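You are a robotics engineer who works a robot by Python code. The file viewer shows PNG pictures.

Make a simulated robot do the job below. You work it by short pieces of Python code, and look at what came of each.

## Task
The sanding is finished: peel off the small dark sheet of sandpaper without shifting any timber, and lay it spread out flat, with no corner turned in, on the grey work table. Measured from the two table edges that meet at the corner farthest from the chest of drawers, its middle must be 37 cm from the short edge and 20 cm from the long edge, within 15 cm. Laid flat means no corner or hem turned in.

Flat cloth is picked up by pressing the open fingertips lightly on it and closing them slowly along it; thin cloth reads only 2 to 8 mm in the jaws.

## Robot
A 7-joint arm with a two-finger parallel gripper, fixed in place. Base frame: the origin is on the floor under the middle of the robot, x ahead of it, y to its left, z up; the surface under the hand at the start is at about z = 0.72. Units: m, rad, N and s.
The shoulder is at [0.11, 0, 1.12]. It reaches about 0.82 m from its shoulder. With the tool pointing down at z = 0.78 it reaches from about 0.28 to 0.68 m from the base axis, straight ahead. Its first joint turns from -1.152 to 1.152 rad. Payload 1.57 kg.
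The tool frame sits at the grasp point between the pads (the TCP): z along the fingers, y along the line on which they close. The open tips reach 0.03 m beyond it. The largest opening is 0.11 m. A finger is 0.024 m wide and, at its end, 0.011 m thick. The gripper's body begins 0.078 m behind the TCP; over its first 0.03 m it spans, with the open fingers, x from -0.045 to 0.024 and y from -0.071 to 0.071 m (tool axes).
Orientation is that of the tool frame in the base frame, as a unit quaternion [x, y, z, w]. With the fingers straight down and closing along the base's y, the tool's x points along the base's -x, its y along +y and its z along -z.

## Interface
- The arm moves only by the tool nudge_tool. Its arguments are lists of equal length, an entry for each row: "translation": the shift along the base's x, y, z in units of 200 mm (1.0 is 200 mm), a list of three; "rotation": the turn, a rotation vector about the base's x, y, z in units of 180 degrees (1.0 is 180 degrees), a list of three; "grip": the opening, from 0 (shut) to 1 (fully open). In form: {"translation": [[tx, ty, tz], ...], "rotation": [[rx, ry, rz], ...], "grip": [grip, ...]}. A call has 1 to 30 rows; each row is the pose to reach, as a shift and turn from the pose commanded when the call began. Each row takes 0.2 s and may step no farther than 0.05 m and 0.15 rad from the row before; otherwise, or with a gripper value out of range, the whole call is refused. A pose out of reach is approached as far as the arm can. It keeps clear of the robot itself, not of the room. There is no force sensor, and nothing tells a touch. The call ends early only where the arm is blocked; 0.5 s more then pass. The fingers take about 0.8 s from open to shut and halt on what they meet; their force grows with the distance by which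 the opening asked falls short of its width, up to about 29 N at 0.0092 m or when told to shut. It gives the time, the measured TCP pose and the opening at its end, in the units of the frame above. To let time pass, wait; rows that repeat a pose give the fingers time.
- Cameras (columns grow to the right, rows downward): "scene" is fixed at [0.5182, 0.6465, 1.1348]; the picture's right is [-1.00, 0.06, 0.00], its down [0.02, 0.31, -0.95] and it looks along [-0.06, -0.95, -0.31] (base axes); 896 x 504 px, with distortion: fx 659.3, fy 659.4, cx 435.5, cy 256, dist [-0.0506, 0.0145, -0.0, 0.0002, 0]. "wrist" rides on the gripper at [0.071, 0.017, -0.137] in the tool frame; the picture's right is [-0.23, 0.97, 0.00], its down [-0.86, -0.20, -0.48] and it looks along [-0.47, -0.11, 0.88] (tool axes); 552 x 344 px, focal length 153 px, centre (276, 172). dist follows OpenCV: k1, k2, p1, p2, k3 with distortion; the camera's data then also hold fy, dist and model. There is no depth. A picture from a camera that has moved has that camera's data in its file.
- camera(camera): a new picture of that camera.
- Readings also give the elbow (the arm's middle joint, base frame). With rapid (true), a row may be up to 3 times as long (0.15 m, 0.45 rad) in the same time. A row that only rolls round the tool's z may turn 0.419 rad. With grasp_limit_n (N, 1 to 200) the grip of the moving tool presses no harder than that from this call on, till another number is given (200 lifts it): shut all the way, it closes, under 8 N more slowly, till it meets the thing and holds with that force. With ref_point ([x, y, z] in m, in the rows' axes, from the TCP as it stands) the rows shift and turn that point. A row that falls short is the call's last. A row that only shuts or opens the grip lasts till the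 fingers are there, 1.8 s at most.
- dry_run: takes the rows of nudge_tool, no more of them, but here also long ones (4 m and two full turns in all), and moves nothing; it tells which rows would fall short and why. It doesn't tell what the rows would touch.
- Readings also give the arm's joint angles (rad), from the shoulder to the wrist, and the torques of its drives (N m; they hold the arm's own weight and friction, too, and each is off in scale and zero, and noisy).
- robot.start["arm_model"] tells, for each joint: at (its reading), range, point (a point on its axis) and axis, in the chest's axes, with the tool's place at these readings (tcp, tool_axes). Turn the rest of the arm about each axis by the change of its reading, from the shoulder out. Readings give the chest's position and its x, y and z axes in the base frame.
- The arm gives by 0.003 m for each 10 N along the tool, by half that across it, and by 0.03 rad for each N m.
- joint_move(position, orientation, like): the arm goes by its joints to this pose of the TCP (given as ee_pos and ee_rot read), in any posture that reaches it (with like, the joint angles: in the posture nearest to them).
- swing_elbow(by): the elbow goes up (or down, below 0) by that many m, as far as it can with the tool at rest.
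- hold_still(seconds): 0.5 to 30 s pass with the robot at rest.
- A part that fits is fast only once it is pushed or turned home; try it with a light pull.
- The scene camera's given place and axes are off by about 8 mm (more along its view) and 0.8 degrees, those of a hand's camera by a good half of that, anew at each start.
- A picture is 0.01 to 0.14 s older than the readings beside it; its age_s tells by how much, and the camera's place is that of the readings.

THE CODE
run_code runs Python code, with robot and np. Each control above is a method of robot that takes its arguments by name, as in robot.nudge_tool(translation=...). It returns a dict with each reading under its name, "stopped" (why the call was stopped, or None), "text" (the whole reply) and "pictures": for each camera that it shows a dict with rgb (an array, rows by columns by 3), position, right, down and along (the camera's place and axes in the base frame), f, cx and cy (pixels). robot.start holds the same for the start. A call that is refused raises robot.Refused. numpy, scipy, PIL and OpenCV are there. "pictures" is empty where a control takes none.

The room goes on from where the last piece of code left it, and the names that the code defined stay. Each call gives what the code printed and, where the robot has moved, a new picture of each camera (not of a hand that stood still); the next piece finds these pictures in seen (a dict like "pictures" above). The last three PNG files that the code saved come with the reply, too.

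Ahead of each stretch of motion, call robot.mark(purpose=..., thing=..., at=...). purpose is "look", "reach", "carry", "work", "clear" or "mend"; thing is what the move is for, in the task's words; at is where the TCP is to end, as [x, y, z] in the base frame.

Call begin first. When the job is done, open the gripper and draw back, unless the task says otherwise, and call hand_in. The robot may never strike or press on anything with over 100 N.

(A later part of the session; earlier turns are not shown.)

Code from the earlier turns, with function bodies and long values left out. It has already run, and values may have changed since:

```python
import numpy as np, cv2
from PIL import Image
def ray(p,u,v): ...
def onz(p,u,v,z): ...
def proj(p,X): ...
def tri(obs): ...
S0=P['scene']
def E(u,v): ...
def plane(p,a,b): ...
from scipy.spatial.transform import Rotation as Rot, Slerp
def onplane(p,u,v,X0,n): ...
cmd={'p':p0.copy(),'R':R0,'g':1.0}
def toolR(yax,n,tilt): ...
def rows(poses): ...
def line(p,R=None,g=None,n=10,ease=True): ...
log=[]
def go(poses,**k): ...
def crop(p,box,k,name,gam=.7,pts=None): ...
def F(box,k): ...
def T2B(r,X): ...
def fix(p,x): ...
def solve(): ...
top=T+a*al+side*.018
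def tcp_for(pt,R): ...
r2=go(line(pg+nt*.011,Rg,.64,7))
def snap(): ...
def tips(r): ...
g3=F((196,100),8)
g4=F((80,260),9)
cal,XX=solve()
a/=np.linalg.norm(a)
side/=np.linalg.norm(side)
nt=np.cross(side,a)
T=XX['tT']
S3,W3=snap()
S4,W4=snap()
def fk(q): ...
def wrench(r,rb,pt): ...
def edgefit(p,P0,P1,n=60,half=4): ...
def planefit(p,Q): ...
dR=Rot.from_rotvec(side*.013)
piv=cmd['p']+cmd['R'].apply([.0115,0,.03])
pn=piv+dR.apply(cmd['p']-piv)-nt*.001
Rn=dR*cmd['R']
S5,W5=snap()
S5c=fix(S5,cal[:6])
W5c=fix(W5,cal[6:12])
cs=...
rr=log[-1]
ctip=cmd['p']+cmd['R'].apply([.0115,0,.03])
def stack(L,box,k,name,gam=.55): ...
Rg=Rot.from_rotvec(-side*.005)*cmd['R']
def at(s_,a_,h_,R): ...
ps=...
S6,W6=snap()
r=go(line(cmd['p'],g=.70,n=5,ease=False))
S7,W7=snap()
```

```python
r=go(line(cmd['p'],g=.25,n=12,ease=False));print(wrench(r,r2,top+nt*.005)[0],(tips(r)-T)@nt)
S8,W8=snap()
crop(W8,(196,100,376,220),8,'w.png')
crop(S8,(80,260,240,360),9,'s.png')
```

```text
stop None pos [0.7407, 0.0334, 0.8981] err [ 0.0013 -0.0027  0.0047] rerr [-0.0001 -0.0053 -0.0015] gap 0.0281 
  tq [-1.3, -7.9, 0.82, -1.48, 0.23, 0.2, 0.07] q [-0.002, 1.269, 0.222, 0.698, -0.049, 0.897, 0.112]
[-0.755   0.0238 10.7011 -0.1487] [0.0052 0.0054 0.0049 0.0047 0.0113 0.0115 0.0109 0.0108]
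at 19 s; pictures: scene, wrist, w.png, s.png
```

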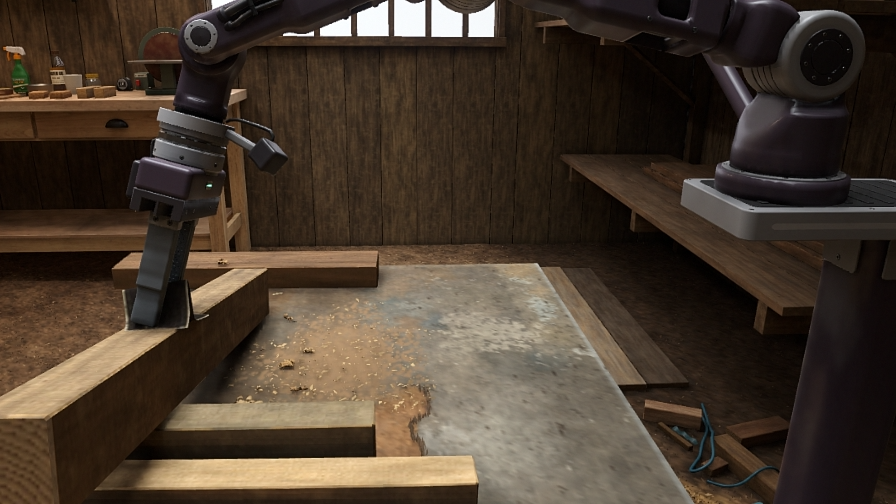

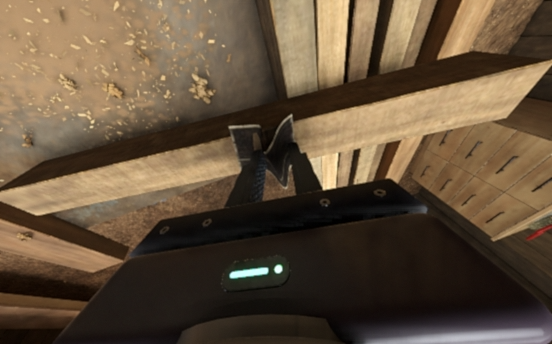

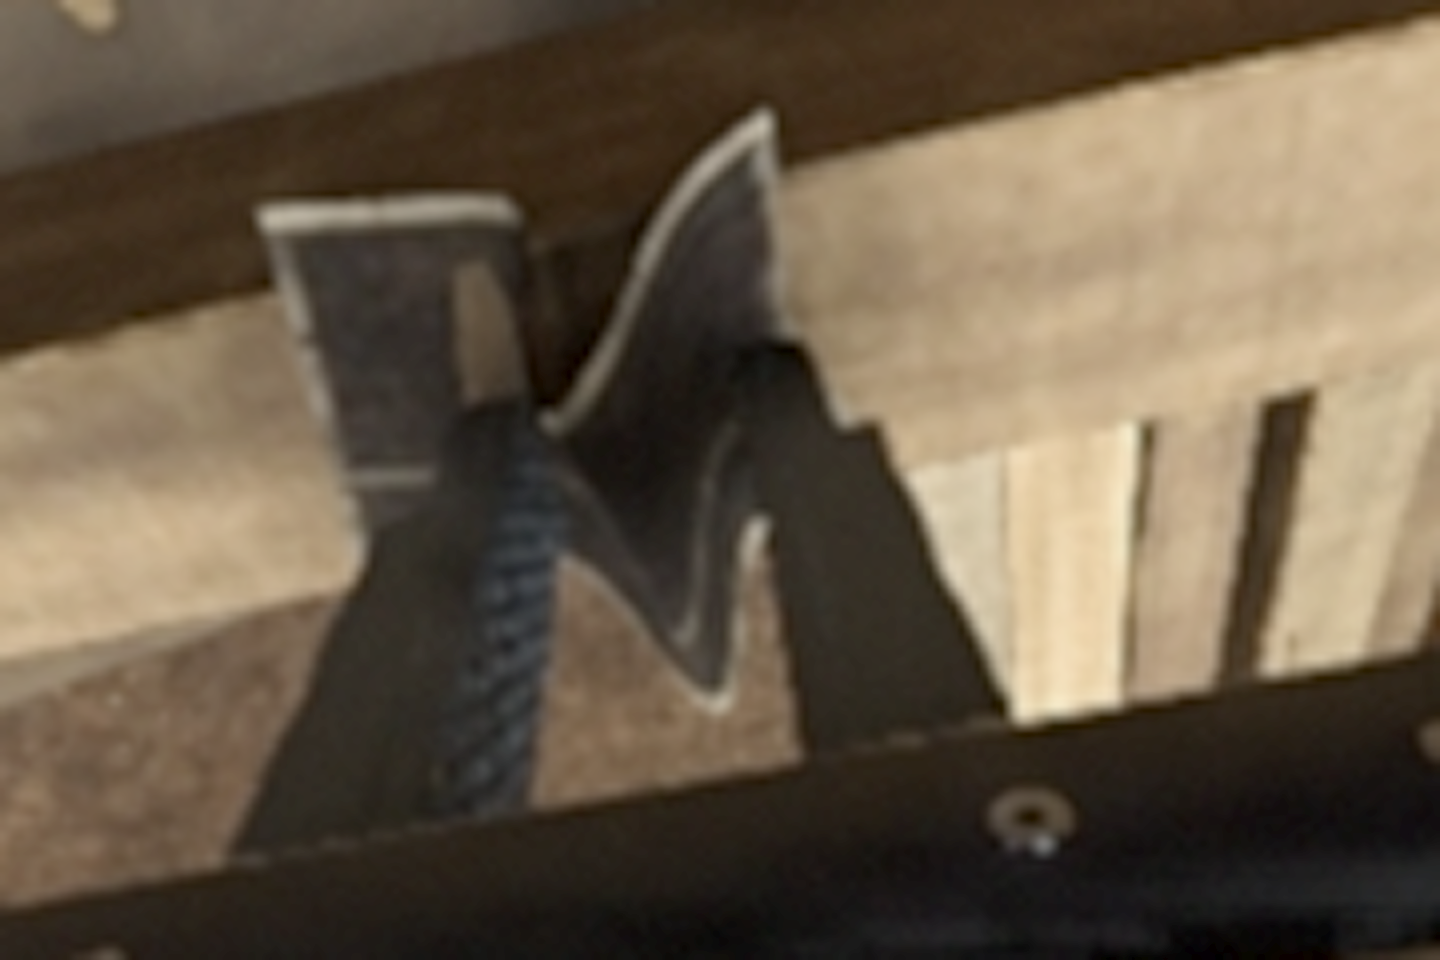

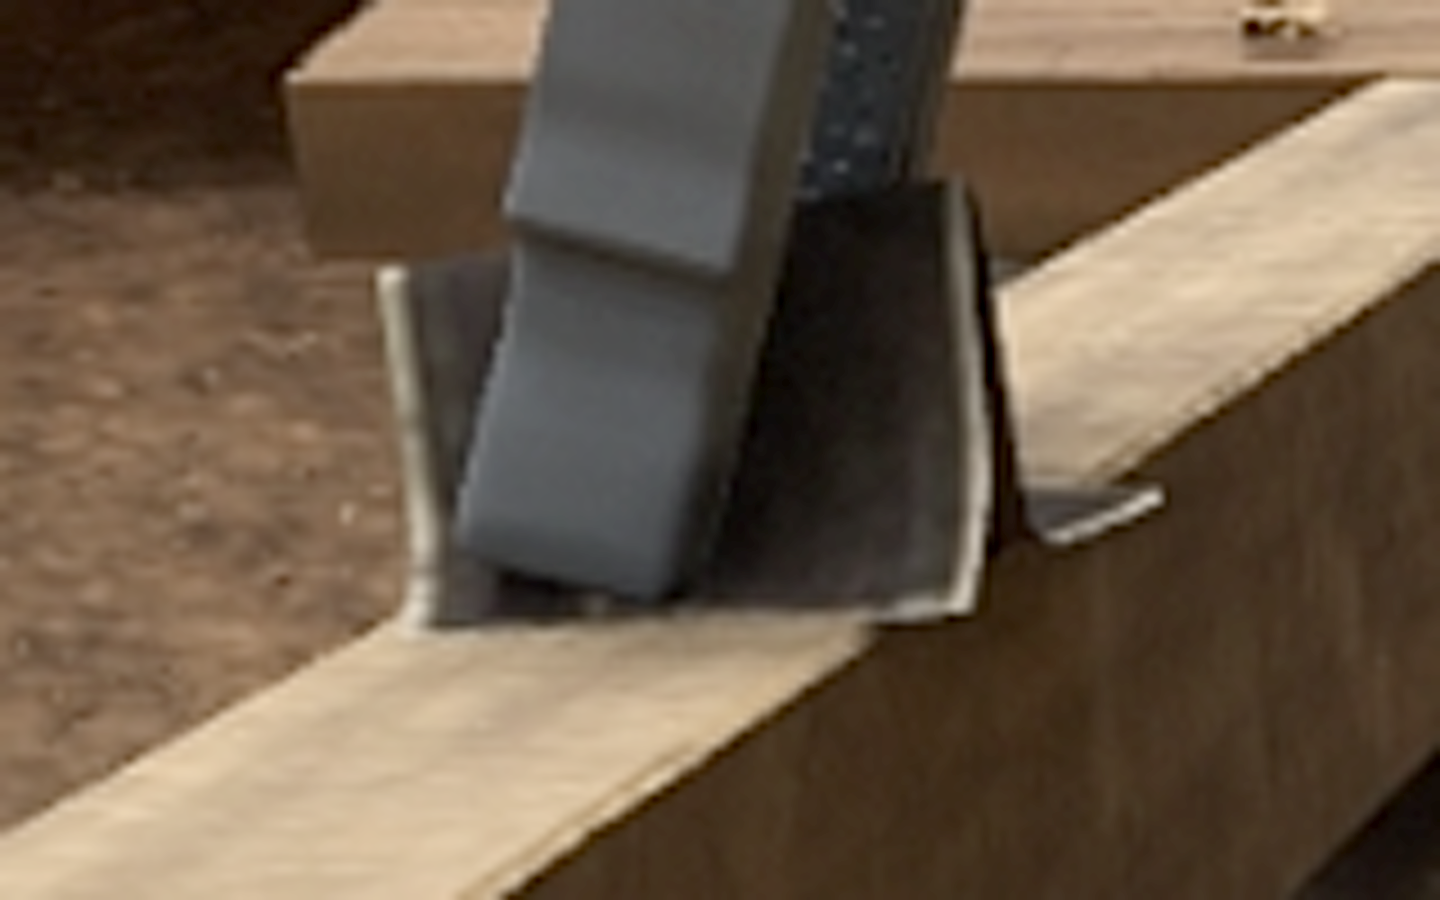

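```python
r=go(line(cmd['p'],g=0.0,n=7,ease=False)+[(cmd['p'].copy(),cmd['R'],0.0)],grasp_limit_n=12)
S9,W9=snap()
if r['finger_gap']<.012:
    robot.mark(purpose='carry',thing='small dark sheet of sandpaper',at=[.435,-.175,.755])
    r=go(line(cmd['p']+nt*.045+np.array([-.012,0,0]),n=5))
S10,W10=snap()
stack([S9,S10],(88,230,228,340),6,'s.png');stack([W9,W10],(206,95,346,205),6,'w.png')
```

```text
stop None pos [0.7424, 0.0342, 0.9001] err [ 0.003  -0.0019  0.0067] rerr [-0.0058 -0.003  -0.0041] gap 0.0046 
  tq [-1.42, -7.2, 0.79, -1.57, 0.09, 0.27, 0.05] q [-0.007, 1.274, 0.22, 0.681, -0.056, 0.911, 0.12]
stop None pos [0.7275, 0.0268, 0.9381] err [ 0.0003 -0.0011  0.0004] rerr [-0.0015  0.001  -0.0051] gap 0.0027 
  tq [0.12, -13.14, 0.69, -4.4, -0.4, -0.11, 0.06] q [0.016, 1.147, 0.209, 0.815, -0.023, 0.909, 0.108]
at 23 s; pictures: scene, wrist, s.png, w.png
```

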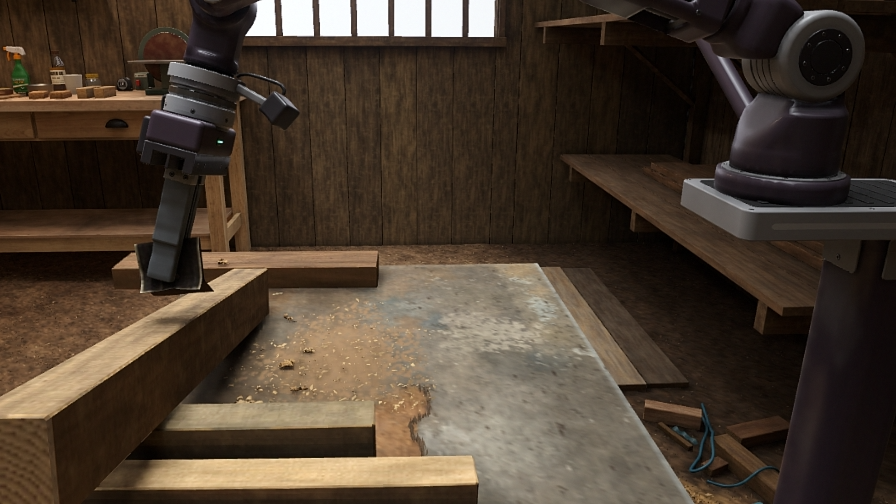

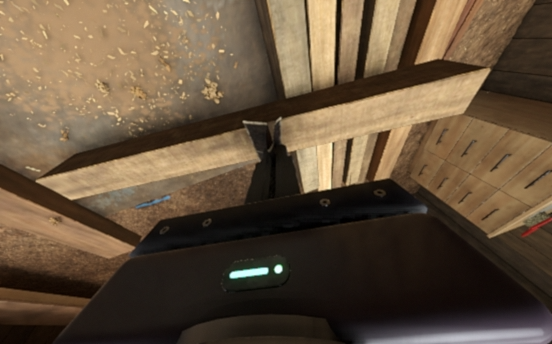

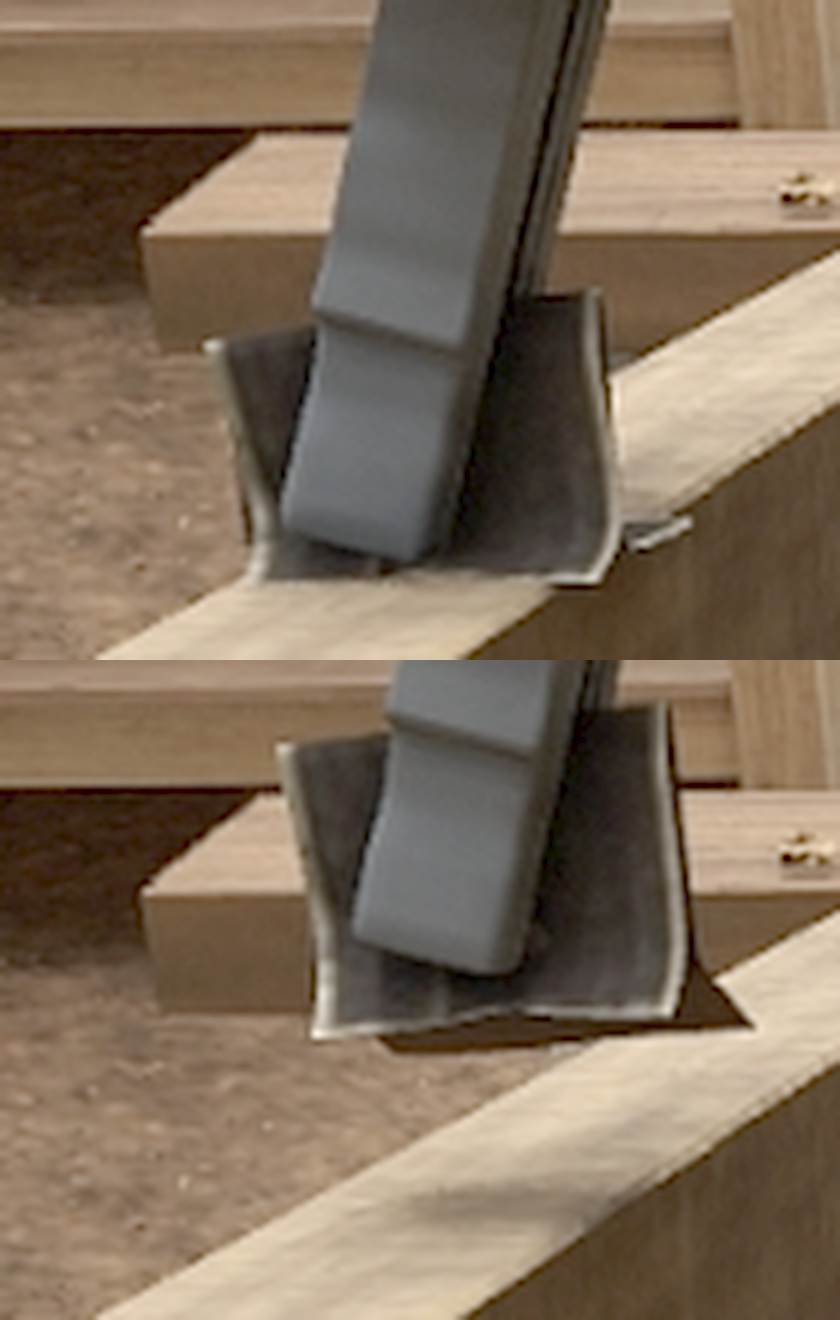

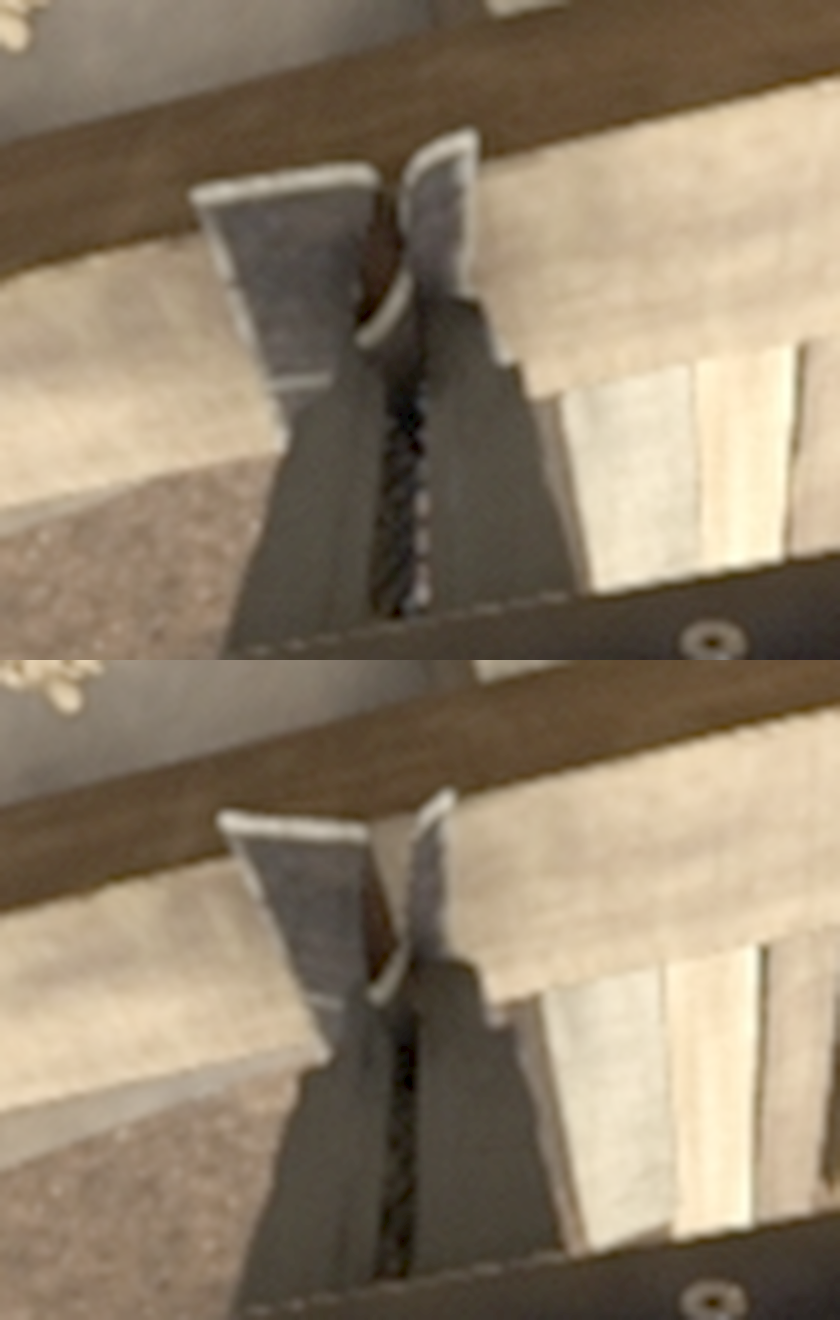

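```python
Rp=toolR(np.array([0,1.,0]),np.array([0,0,1.]),14)
pt=np.array([.431,-.167,.72])
pp=tcp_for(pt,Rp)
def bez(P_,R,n,g=None):
    base=line(P_[-1],R,g,n);out=[]
    from math import comb
    Q=[cmd['p']]+[np.array(v) for v in P_];m=len(Q)-1
    for i,(p_,R_,g_) in enumerate(base,1):
        s_=i/n;s_=s_*s_*(3-2*s_)
        out.append((sum(comb(m,k)*s_**k*(1-s_)**(m-k)*Q[k] for k in range(m+1)),R_,g_))
    return out
ps=bez([cmd['p']+[-.12,-.06,.01],pp+[0,0,.15],pp+[0,0,.03]],Rp,18)
print(max(np.linalg.norm(ps[i+1][0]-ps[i][0]) for i in range(len(ps)-1)))
dr=robot.dry_run(**rows(ps))['text'];print(dr)
if 'every row' in dr:
    robot.mark(purpose='carry',thing='small dark sheet of sandpaper',at=[float(v) for v in pp])
    r11=go(ps)
    S11,W11=snap()
    crop(W11,(176,70,376,220),7,'w.png')
    crop(fix(S11,cal[:6]),(370,250,530,370),9,'s.png',pts=np.vstack([tips(r11),pt]))
```

```text
0.03834074855522429
every row is in reach
stop None pos [0.4366, -0.1688, 0.7814] err [ 0.0017 -0.0018 -0.0005] rerr [ 0.0022  0.0018 -0.0017] gap 0.0027 
  tq [0.67, -9.26, 0.34, -0.94, -0.07, -0.05, 0.04] q [0.518, 1.065, 0.136, 2.145, 0.04, -0.281, -0.503]
at 27 s; pictures: scene, wrist, w.png, s.png
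```

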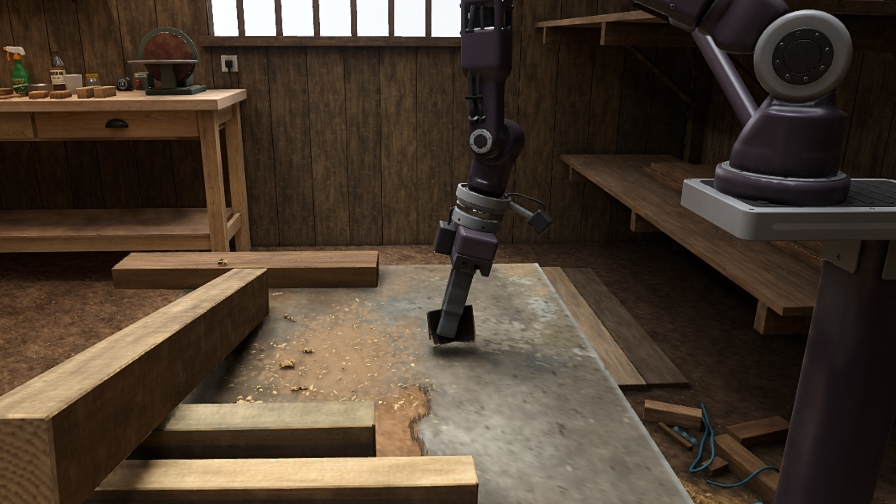

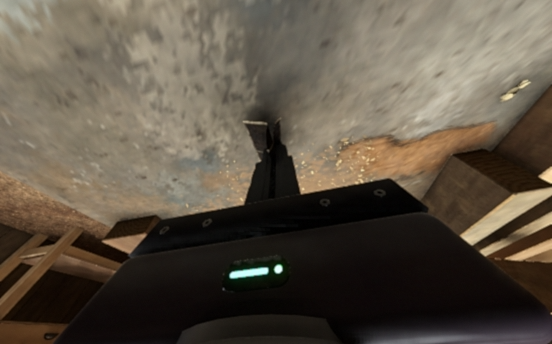

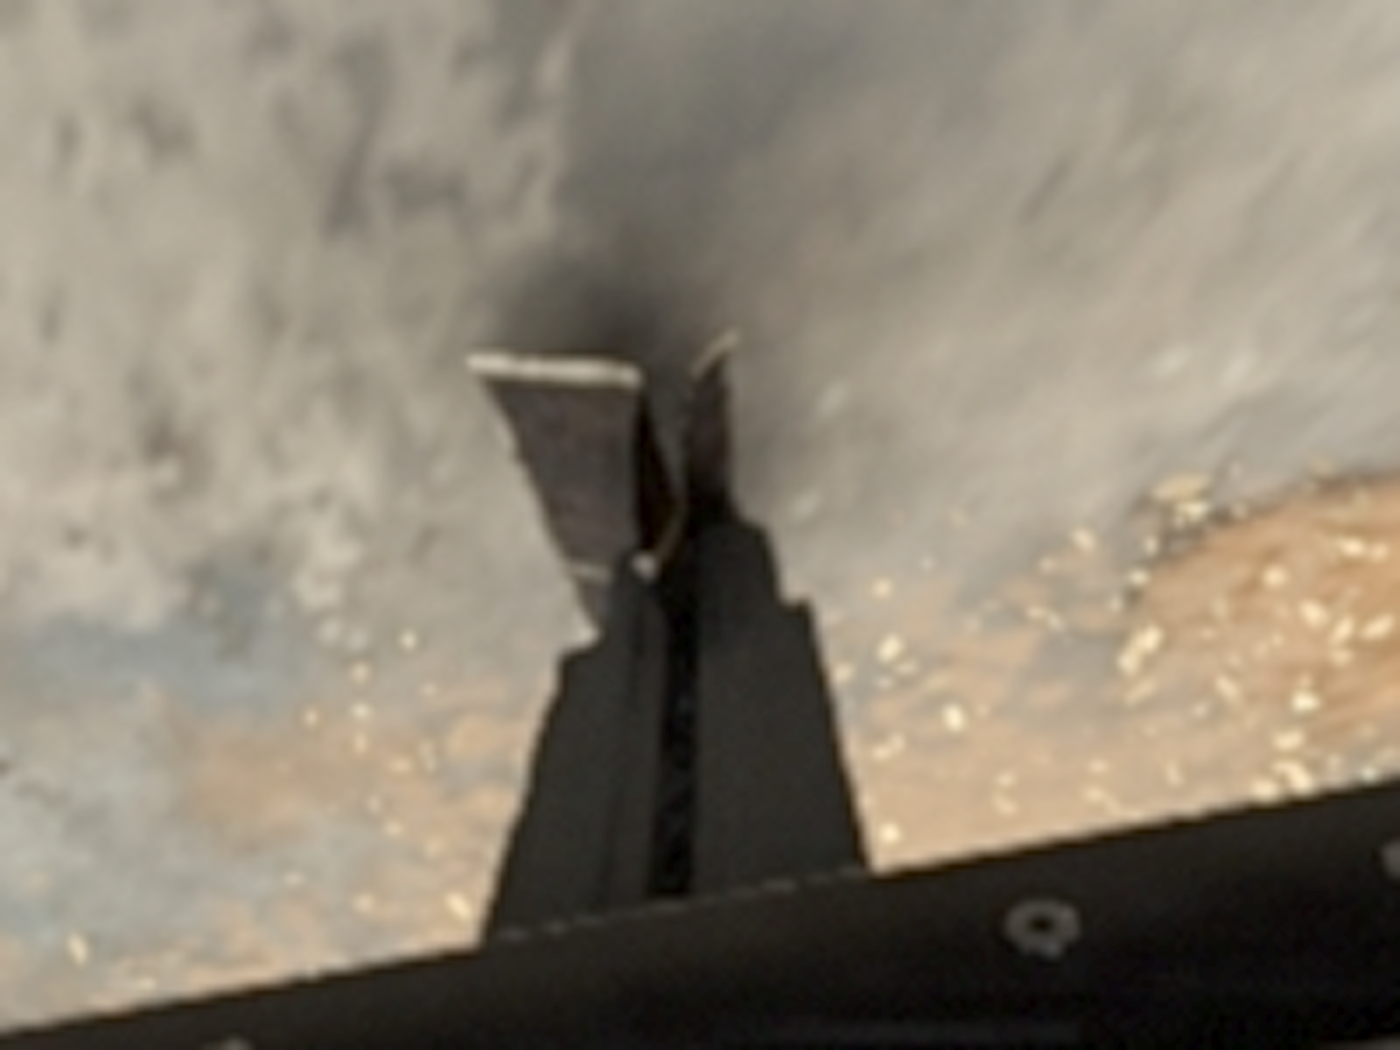

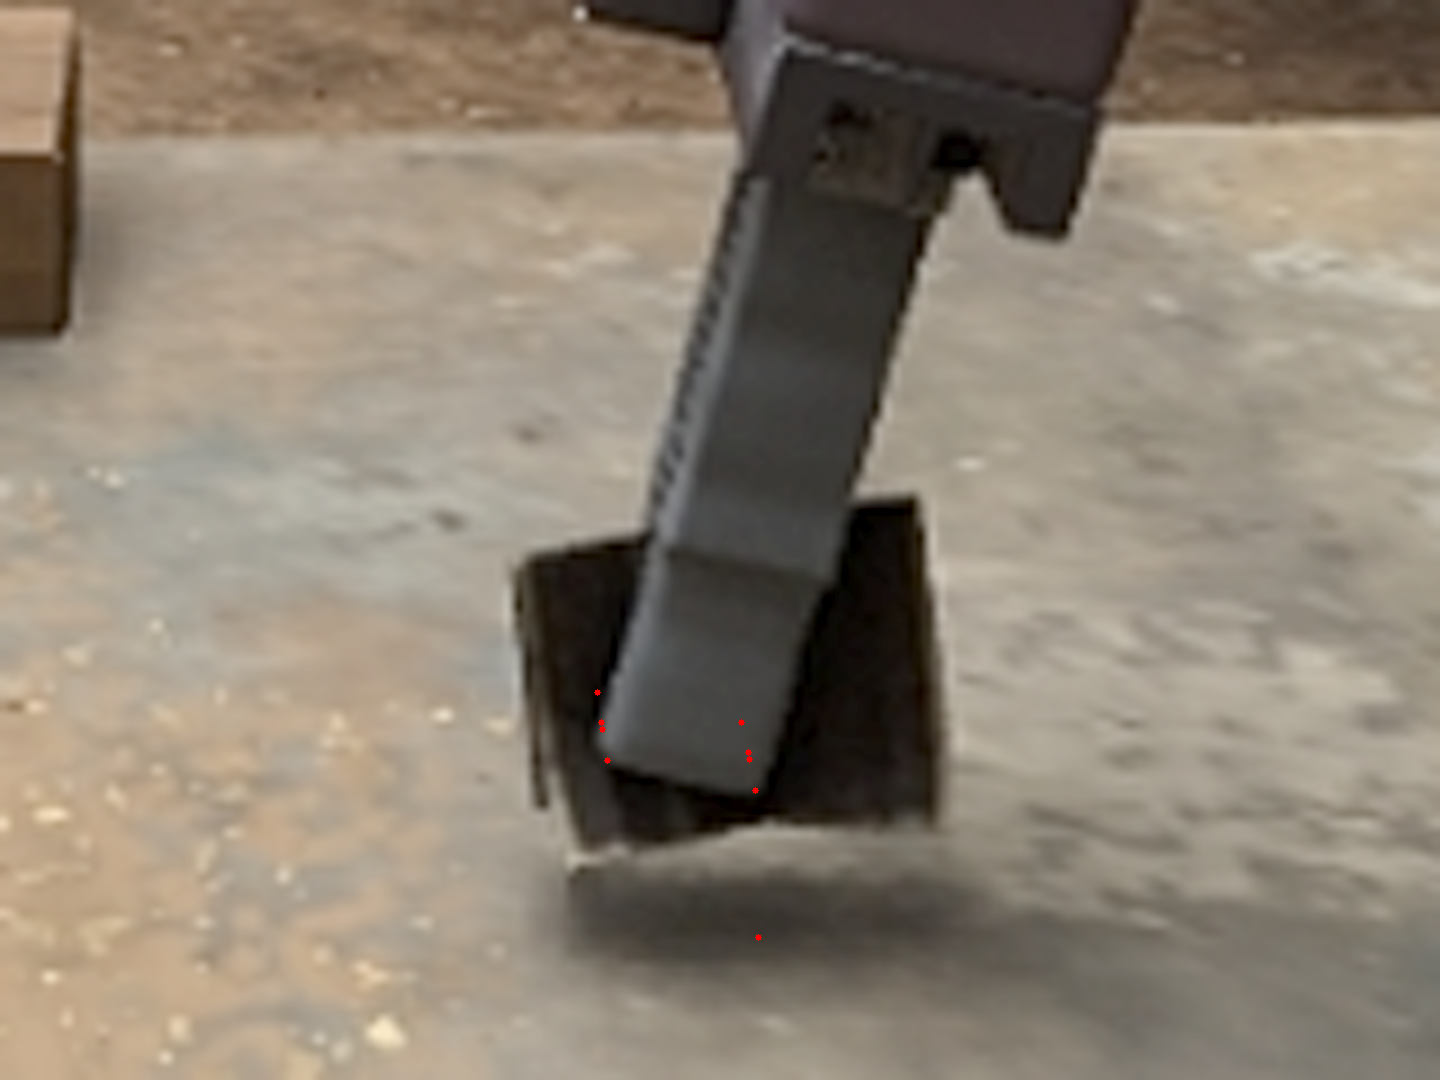

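```python
def Fz(r,rb):
    _,J=fk(r['joint angles']);dt=np.array(r['joint torques'])-np.array(rb['joint torques']);q_=T2B(r,[.0115,0,.03])
    A=np.array([np.cross(ax,q_-p_) for ax,p_ in J]);wgt=1/np.array([.3,.4,.3,.3,.1,.1,.05])
    return np.linalg.lstsq(A*wgt[:,None],-dt*wgt,rcond=None)[0]
r=go(line(pp+[0,0,.008],n=6));print(Fz(r,r11),tips(r)[:4,2])
for i in range(5):
    if r['ee_pos'][2]-cmd['p'][2]>.0012 or Fz(r,r11)[2]>4.5: break
    r=go(line(cmd['p']-[0,0,.002],n=1));print(Fz(r,r11),tips(r)[:4,2])
S12,W12=snap()
crop(W12,(196,100,376,220),8,'w.png')
crop(S12,(390,280,520,370),10,'s.png',gam=.55)
```

```text
stop None pos [0.4357, -0.1678, 0.7602] err [ 0.0008 -0.0008  0.0003] rerr [ 0.0005  0.0018 -0.004 ] gap 0.0027 
  tq [-0.11, -9.11, 0.37, -0.56, 0.04, -0.18, 0.02] q [0.518, 1.133, 0.134, 2.114, 0.035, -0.318, -0.506]
[-0.2562 -0.3922  0.0912] [0.7283 0.7283 0.7283 0.7283]
stop None pos [0.4375, -0.168, 0.7582] err [ 0.0026 -0.001   0.0003] rerr [ 0.0005  0.0018 -0.004 ] gap 0.0028 
  tq [-0.45, -8.64, 0.2, -0.22, 0.07, -0.07, 0.08] q [0.515, 1.138, 0.134, 2.112, 0.038, -0.323, -0.506]
[ 0.0512 -0.6824  0.8292] [0.7263 0.7263 0.7263 0.7263]
stop None pos [0.4358, -0.1674, 0.7575] err [ 0.0009 -0.0004  0.0016] rerr [ 0.0022 -0.0004 -0.0017] gap 0.0028 
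  tq [-0.16, -8.49, 0.28, -0.14, 0.07, 0.31, 0.05] q [0.518, 1.143, 0.134, 2.112, 0.035, -0.328, -0.508]
[ 1.0098 -1.123   0.4779] [0.7256 0.7256 0.7256 0.7256]
at 30 s; pictures: scene, wrist, w.png, s.png
```

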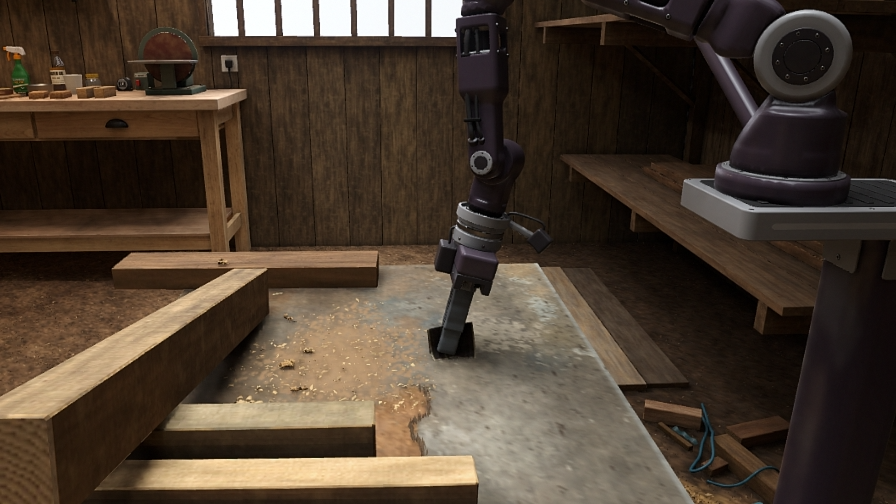

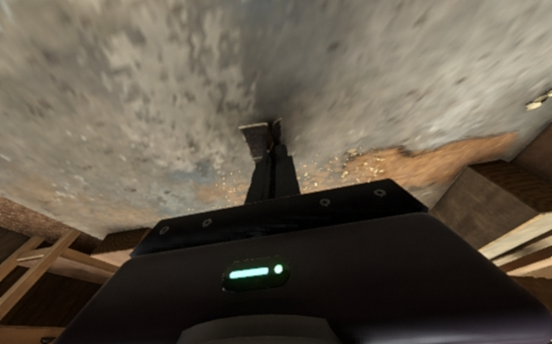

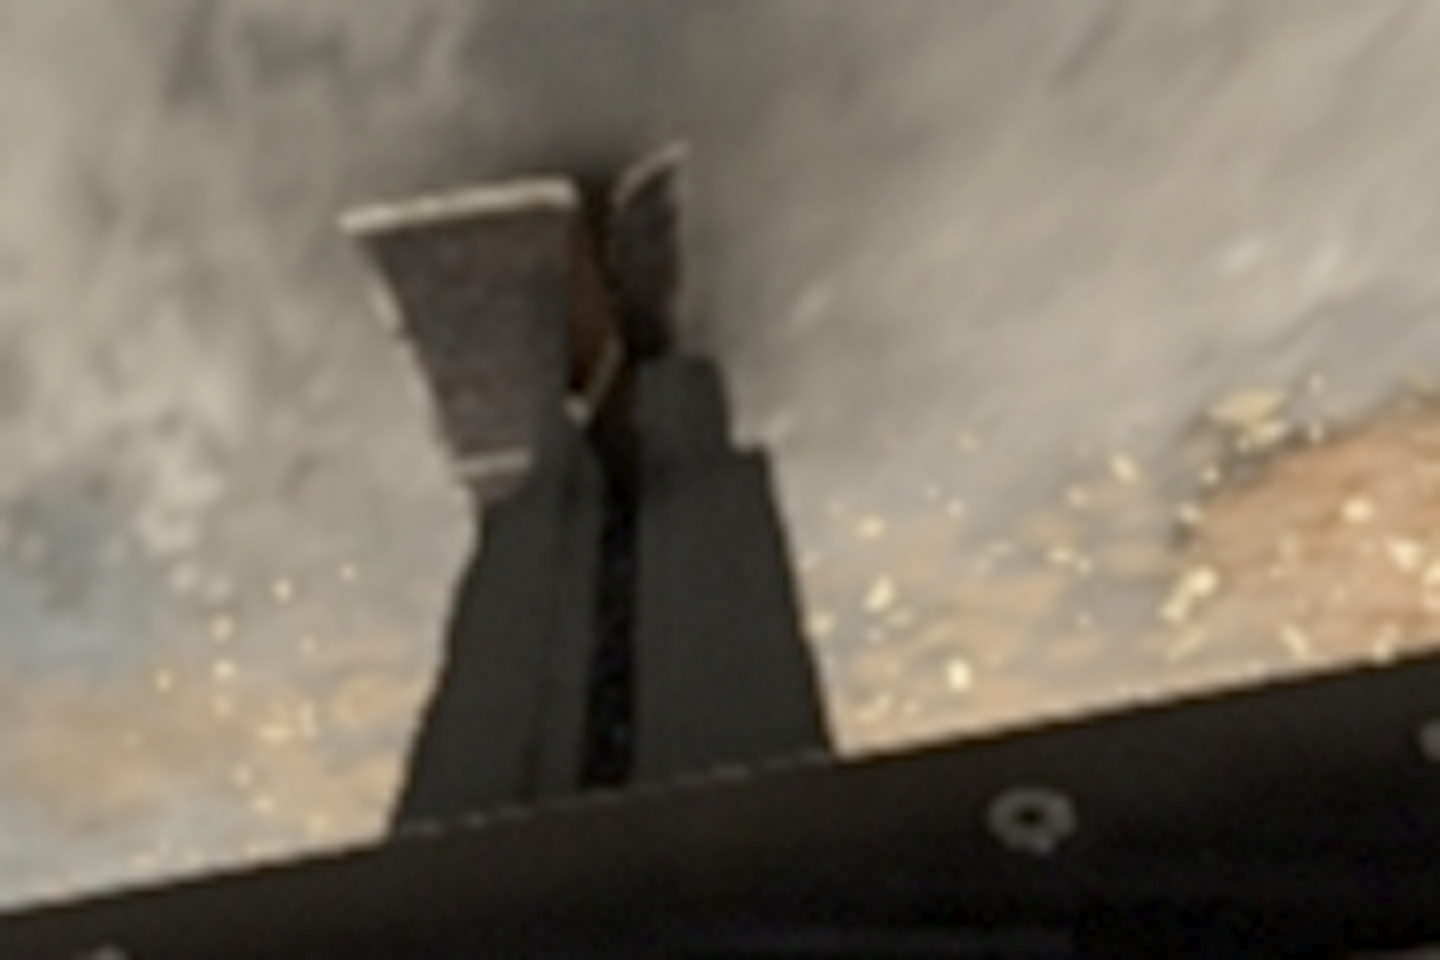

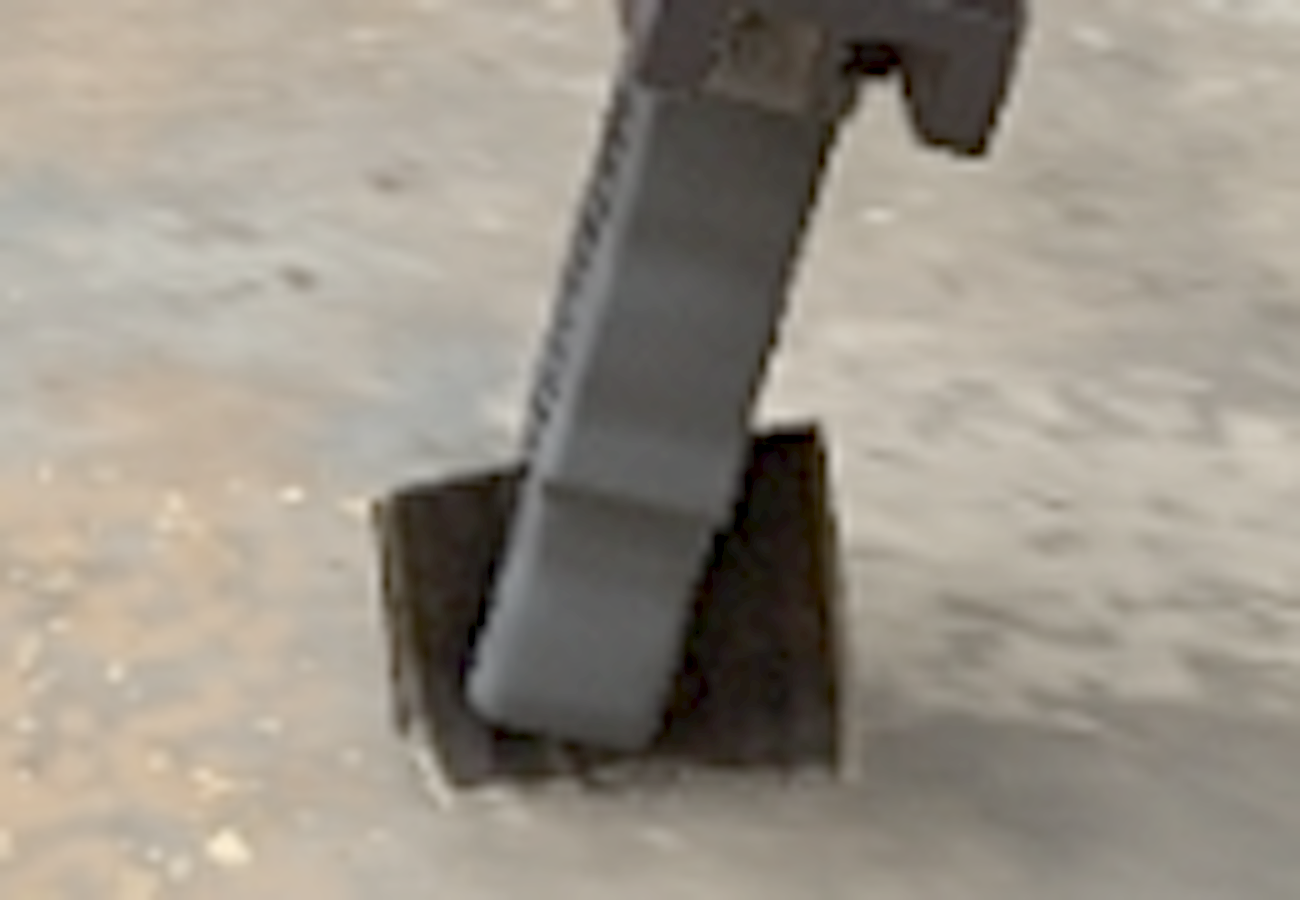

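```python
robot.mark(purpose='work',thing='small dark sheet of sandpaper',at=[float(v) for v in cmd['p']])
r=go(line(cmd['p'],g=.85,n=17,ease=False));print(Fz(r,r11),tips(r)[:4,2])
S13,W13=snap()
crop(W13,(176,90,376,220),7,'w.png')
crop(S13,(390,290,520,380),10,'s.png',gam=.55)
```

```text
stop None pos [0.4353, -0.1682, 0.7553] err [ 0.0004 -0.0012 -0.0006] rerr [-0.004   0.0018 -0.0005] gap 0.0939 
  tq [0.09, -9.73, 0.38, -0.51, 0.03, -0.12, 0.04] q [0.515, 1.147, 0.131, 2.11, 0.037, -0.33, -0.508]
[ 0.2442 -0.5168 -2.105 ] [0.7232 0.7232 0.7236 0.7236]
at 42 s; pictures: scene, wrist, w.png, s.png
```

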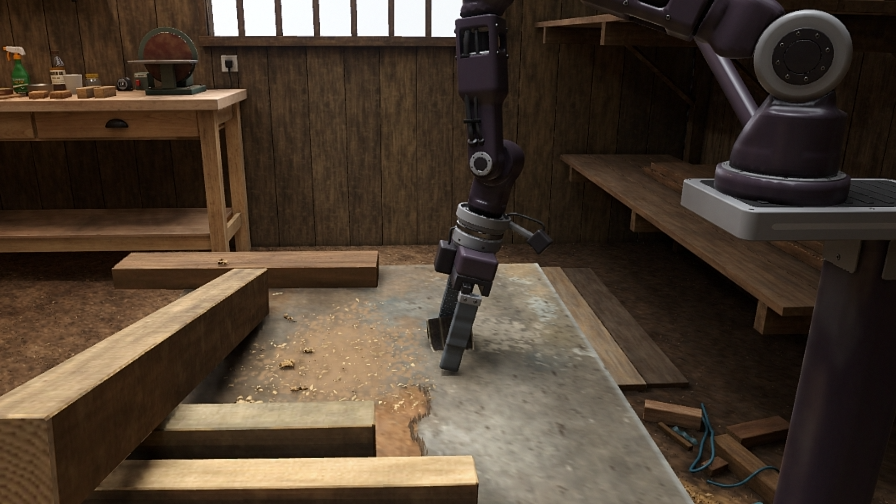

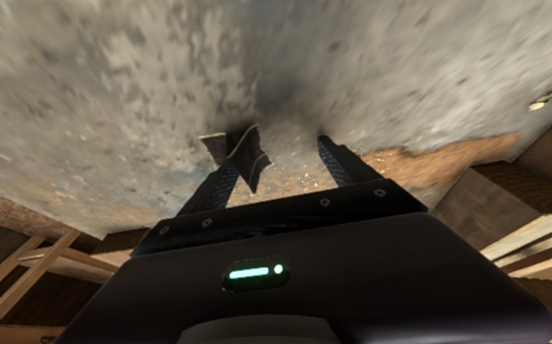

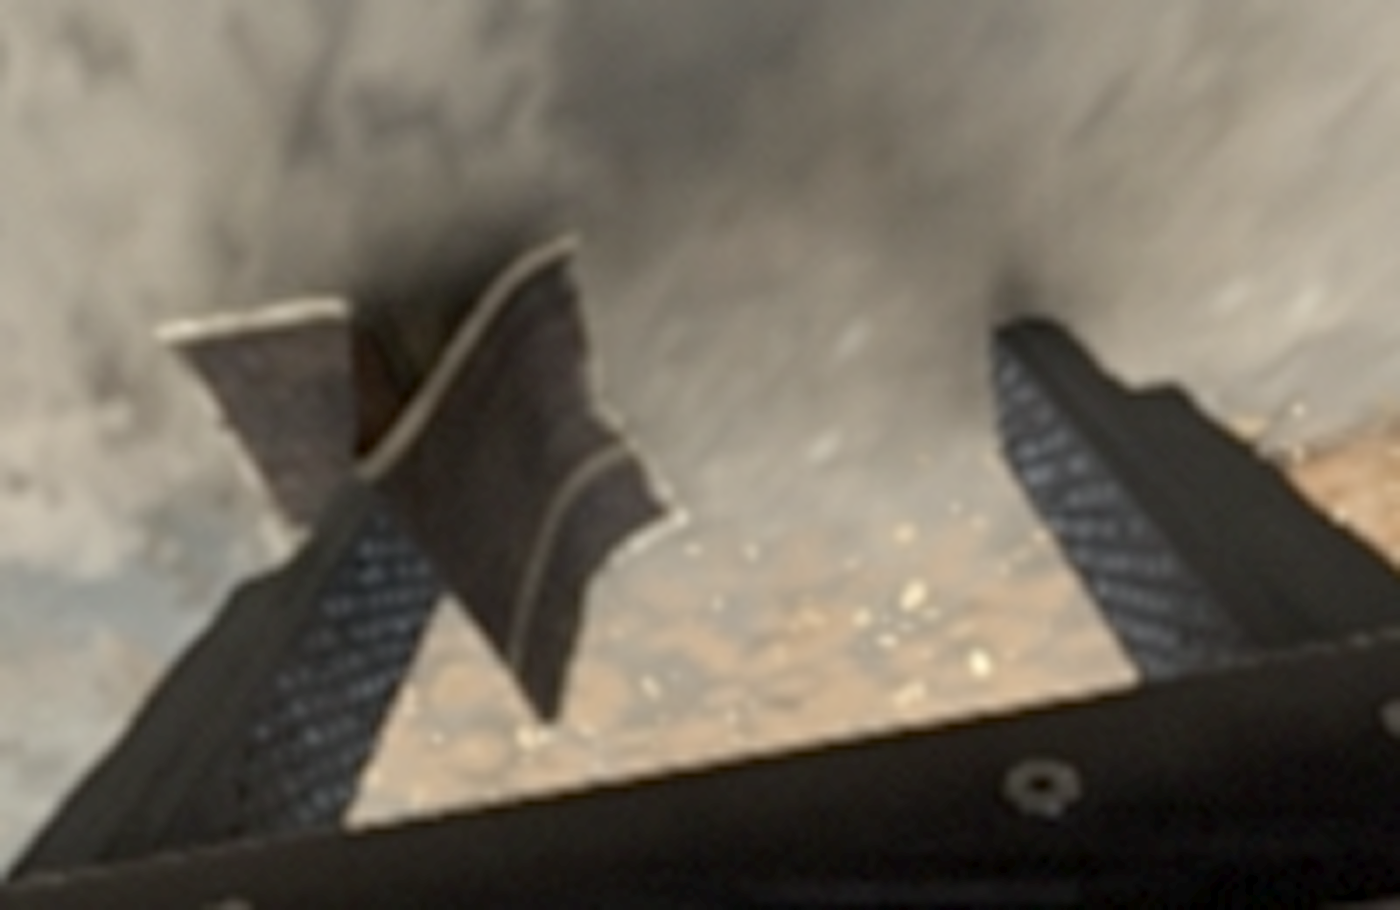

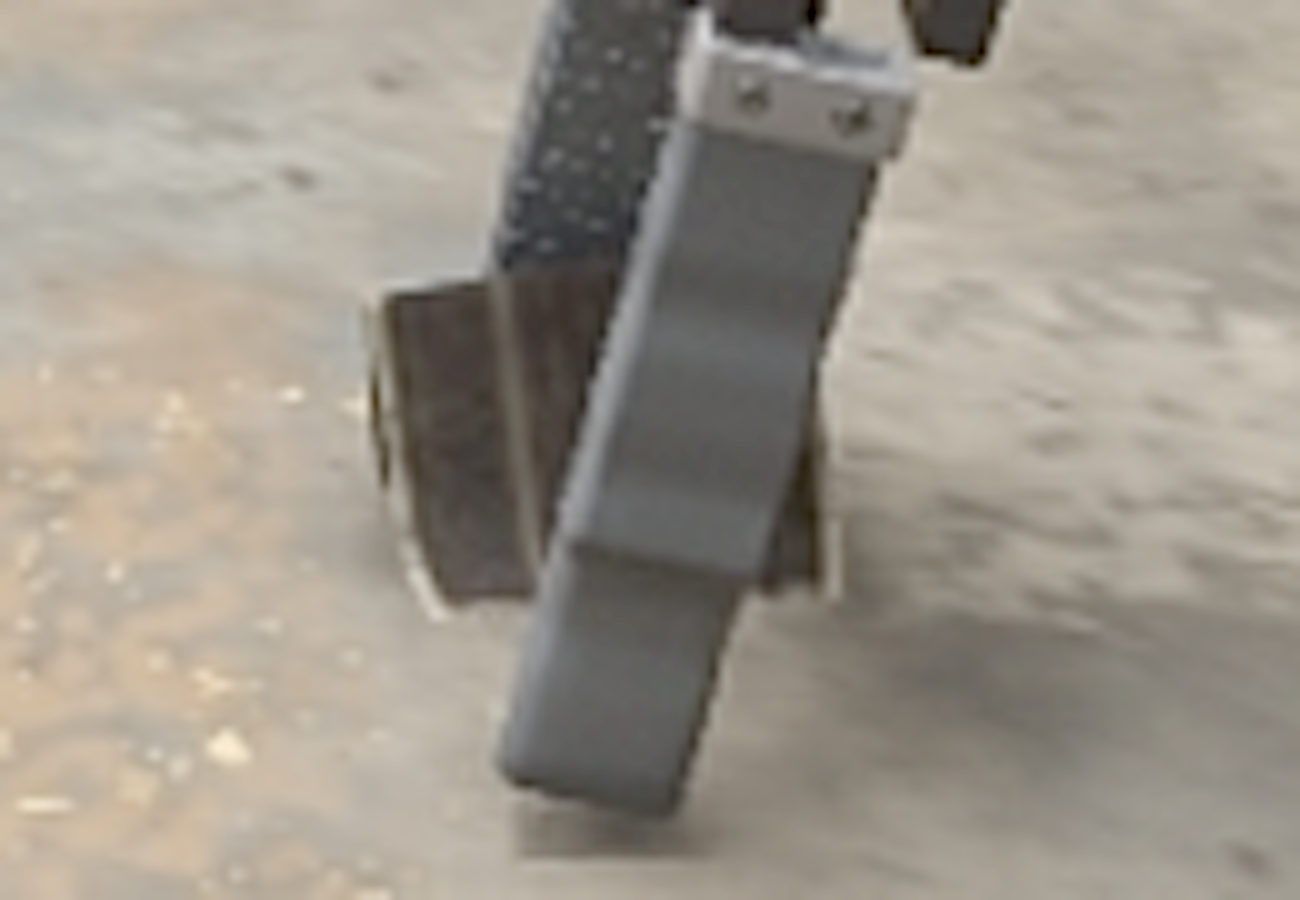

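```python
r13=log[-1]
S13c=fix(S13,cal[:6]);W13c=fix(W13,cal[6:12])
h1=F((176,90),7);h2=F((390,290),10)
for n,s_,w_ in [('near +y corner',(835,597),(578,235)),('far +y corner',(440,617),(688,518)),('ridge far',(378,298),(550,722))]:
    print(n,tri([(S13c,*h2(*s_)),(W13c,*h1(*w_))]))
for n,w_ in [('-y corner',(155,330)),('-y valley',(345,300)),('+y valley near',(520,265)),('+y corner',(578,235)),('+y edge mid',(595,400)),('+y edge line',(632,447)),('+y far corner',(688,518)),('+y valley far',(600,565)),('-y edge far',(290,550))]:
    print(n,onz(W13c,*h1(*w_),.722),onz(W13c,*h1(*w_),.728))
print(tips(r13))
crop(W13c,(190,110,290,205),13,'w.png',gam=.5,pts=tips(r13))
crop(S13c,(415,305,490,380),14,'s.png',gam=.5,pts=tips(r13))
```

```text
near +y corner (array([ 0.4029, -0.1758,  0.7215]), [0.0003, 0.0003])
far +y corner (array([ 0.4579, -0.1731,  0.7209]), [0.0007, 0.0007])
ridge far (array([ 0.4648, -0.1986,  0.757 ]), [0.0016, 0.0016])
-y corner [ 0.4013 -0.2401  0.722 ] [ 0.3987 -0.2363  0.728 ]
-y valley [ 0.4036 -0.2113  0.722 ] [ 0.401  -0.2087  0.728 ]
+y valley near [ 0.4047 -0.1849  0.722 ] [ 0.402  -0.1835  0.728 ]
+y corner [ 0.4024 -0.1756  0.722 ] [ 0.3998 -0.1745  0.728 ]
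+y edge mid [ 0.4291 -0.1812  0.722 ] [ 0.4254 -0.1799  0.728 ]
+y edge line [ 0.4393 -0.1779  0.722 ] [ 0.4352 -0.1768  0.728 ]
+y far corner [ 0.4562 -0.1726  0.722 ] [ 0.4514 -0.1716  0.728 ]
+y valley far [ 0.4627 -0.1904  0.722 ] [ 0.4576 -0.1887  0.728 ]
-y edge far [ 0.4452 -0.2414  0.722 ] [ 0.4409 -0.2376  0.728 ]
[[ 0.4314 -0.1214  0.7232]
 [ 0.4314 -0.1104  0.7232]
 [ 0.4313 -0.2153  0.7236]
 [ 0.4313 -0.2263  0.7236]
 [ 0.4537 -0.1214  0.7288]
 [ 0.4537 -0.1104  0.7287]
 [ 0.4536 -0.2153  0.7291]
 [ 0.4536 -0.2263  0.7292]]
at 42 s; pictures: w.png, s.png
```

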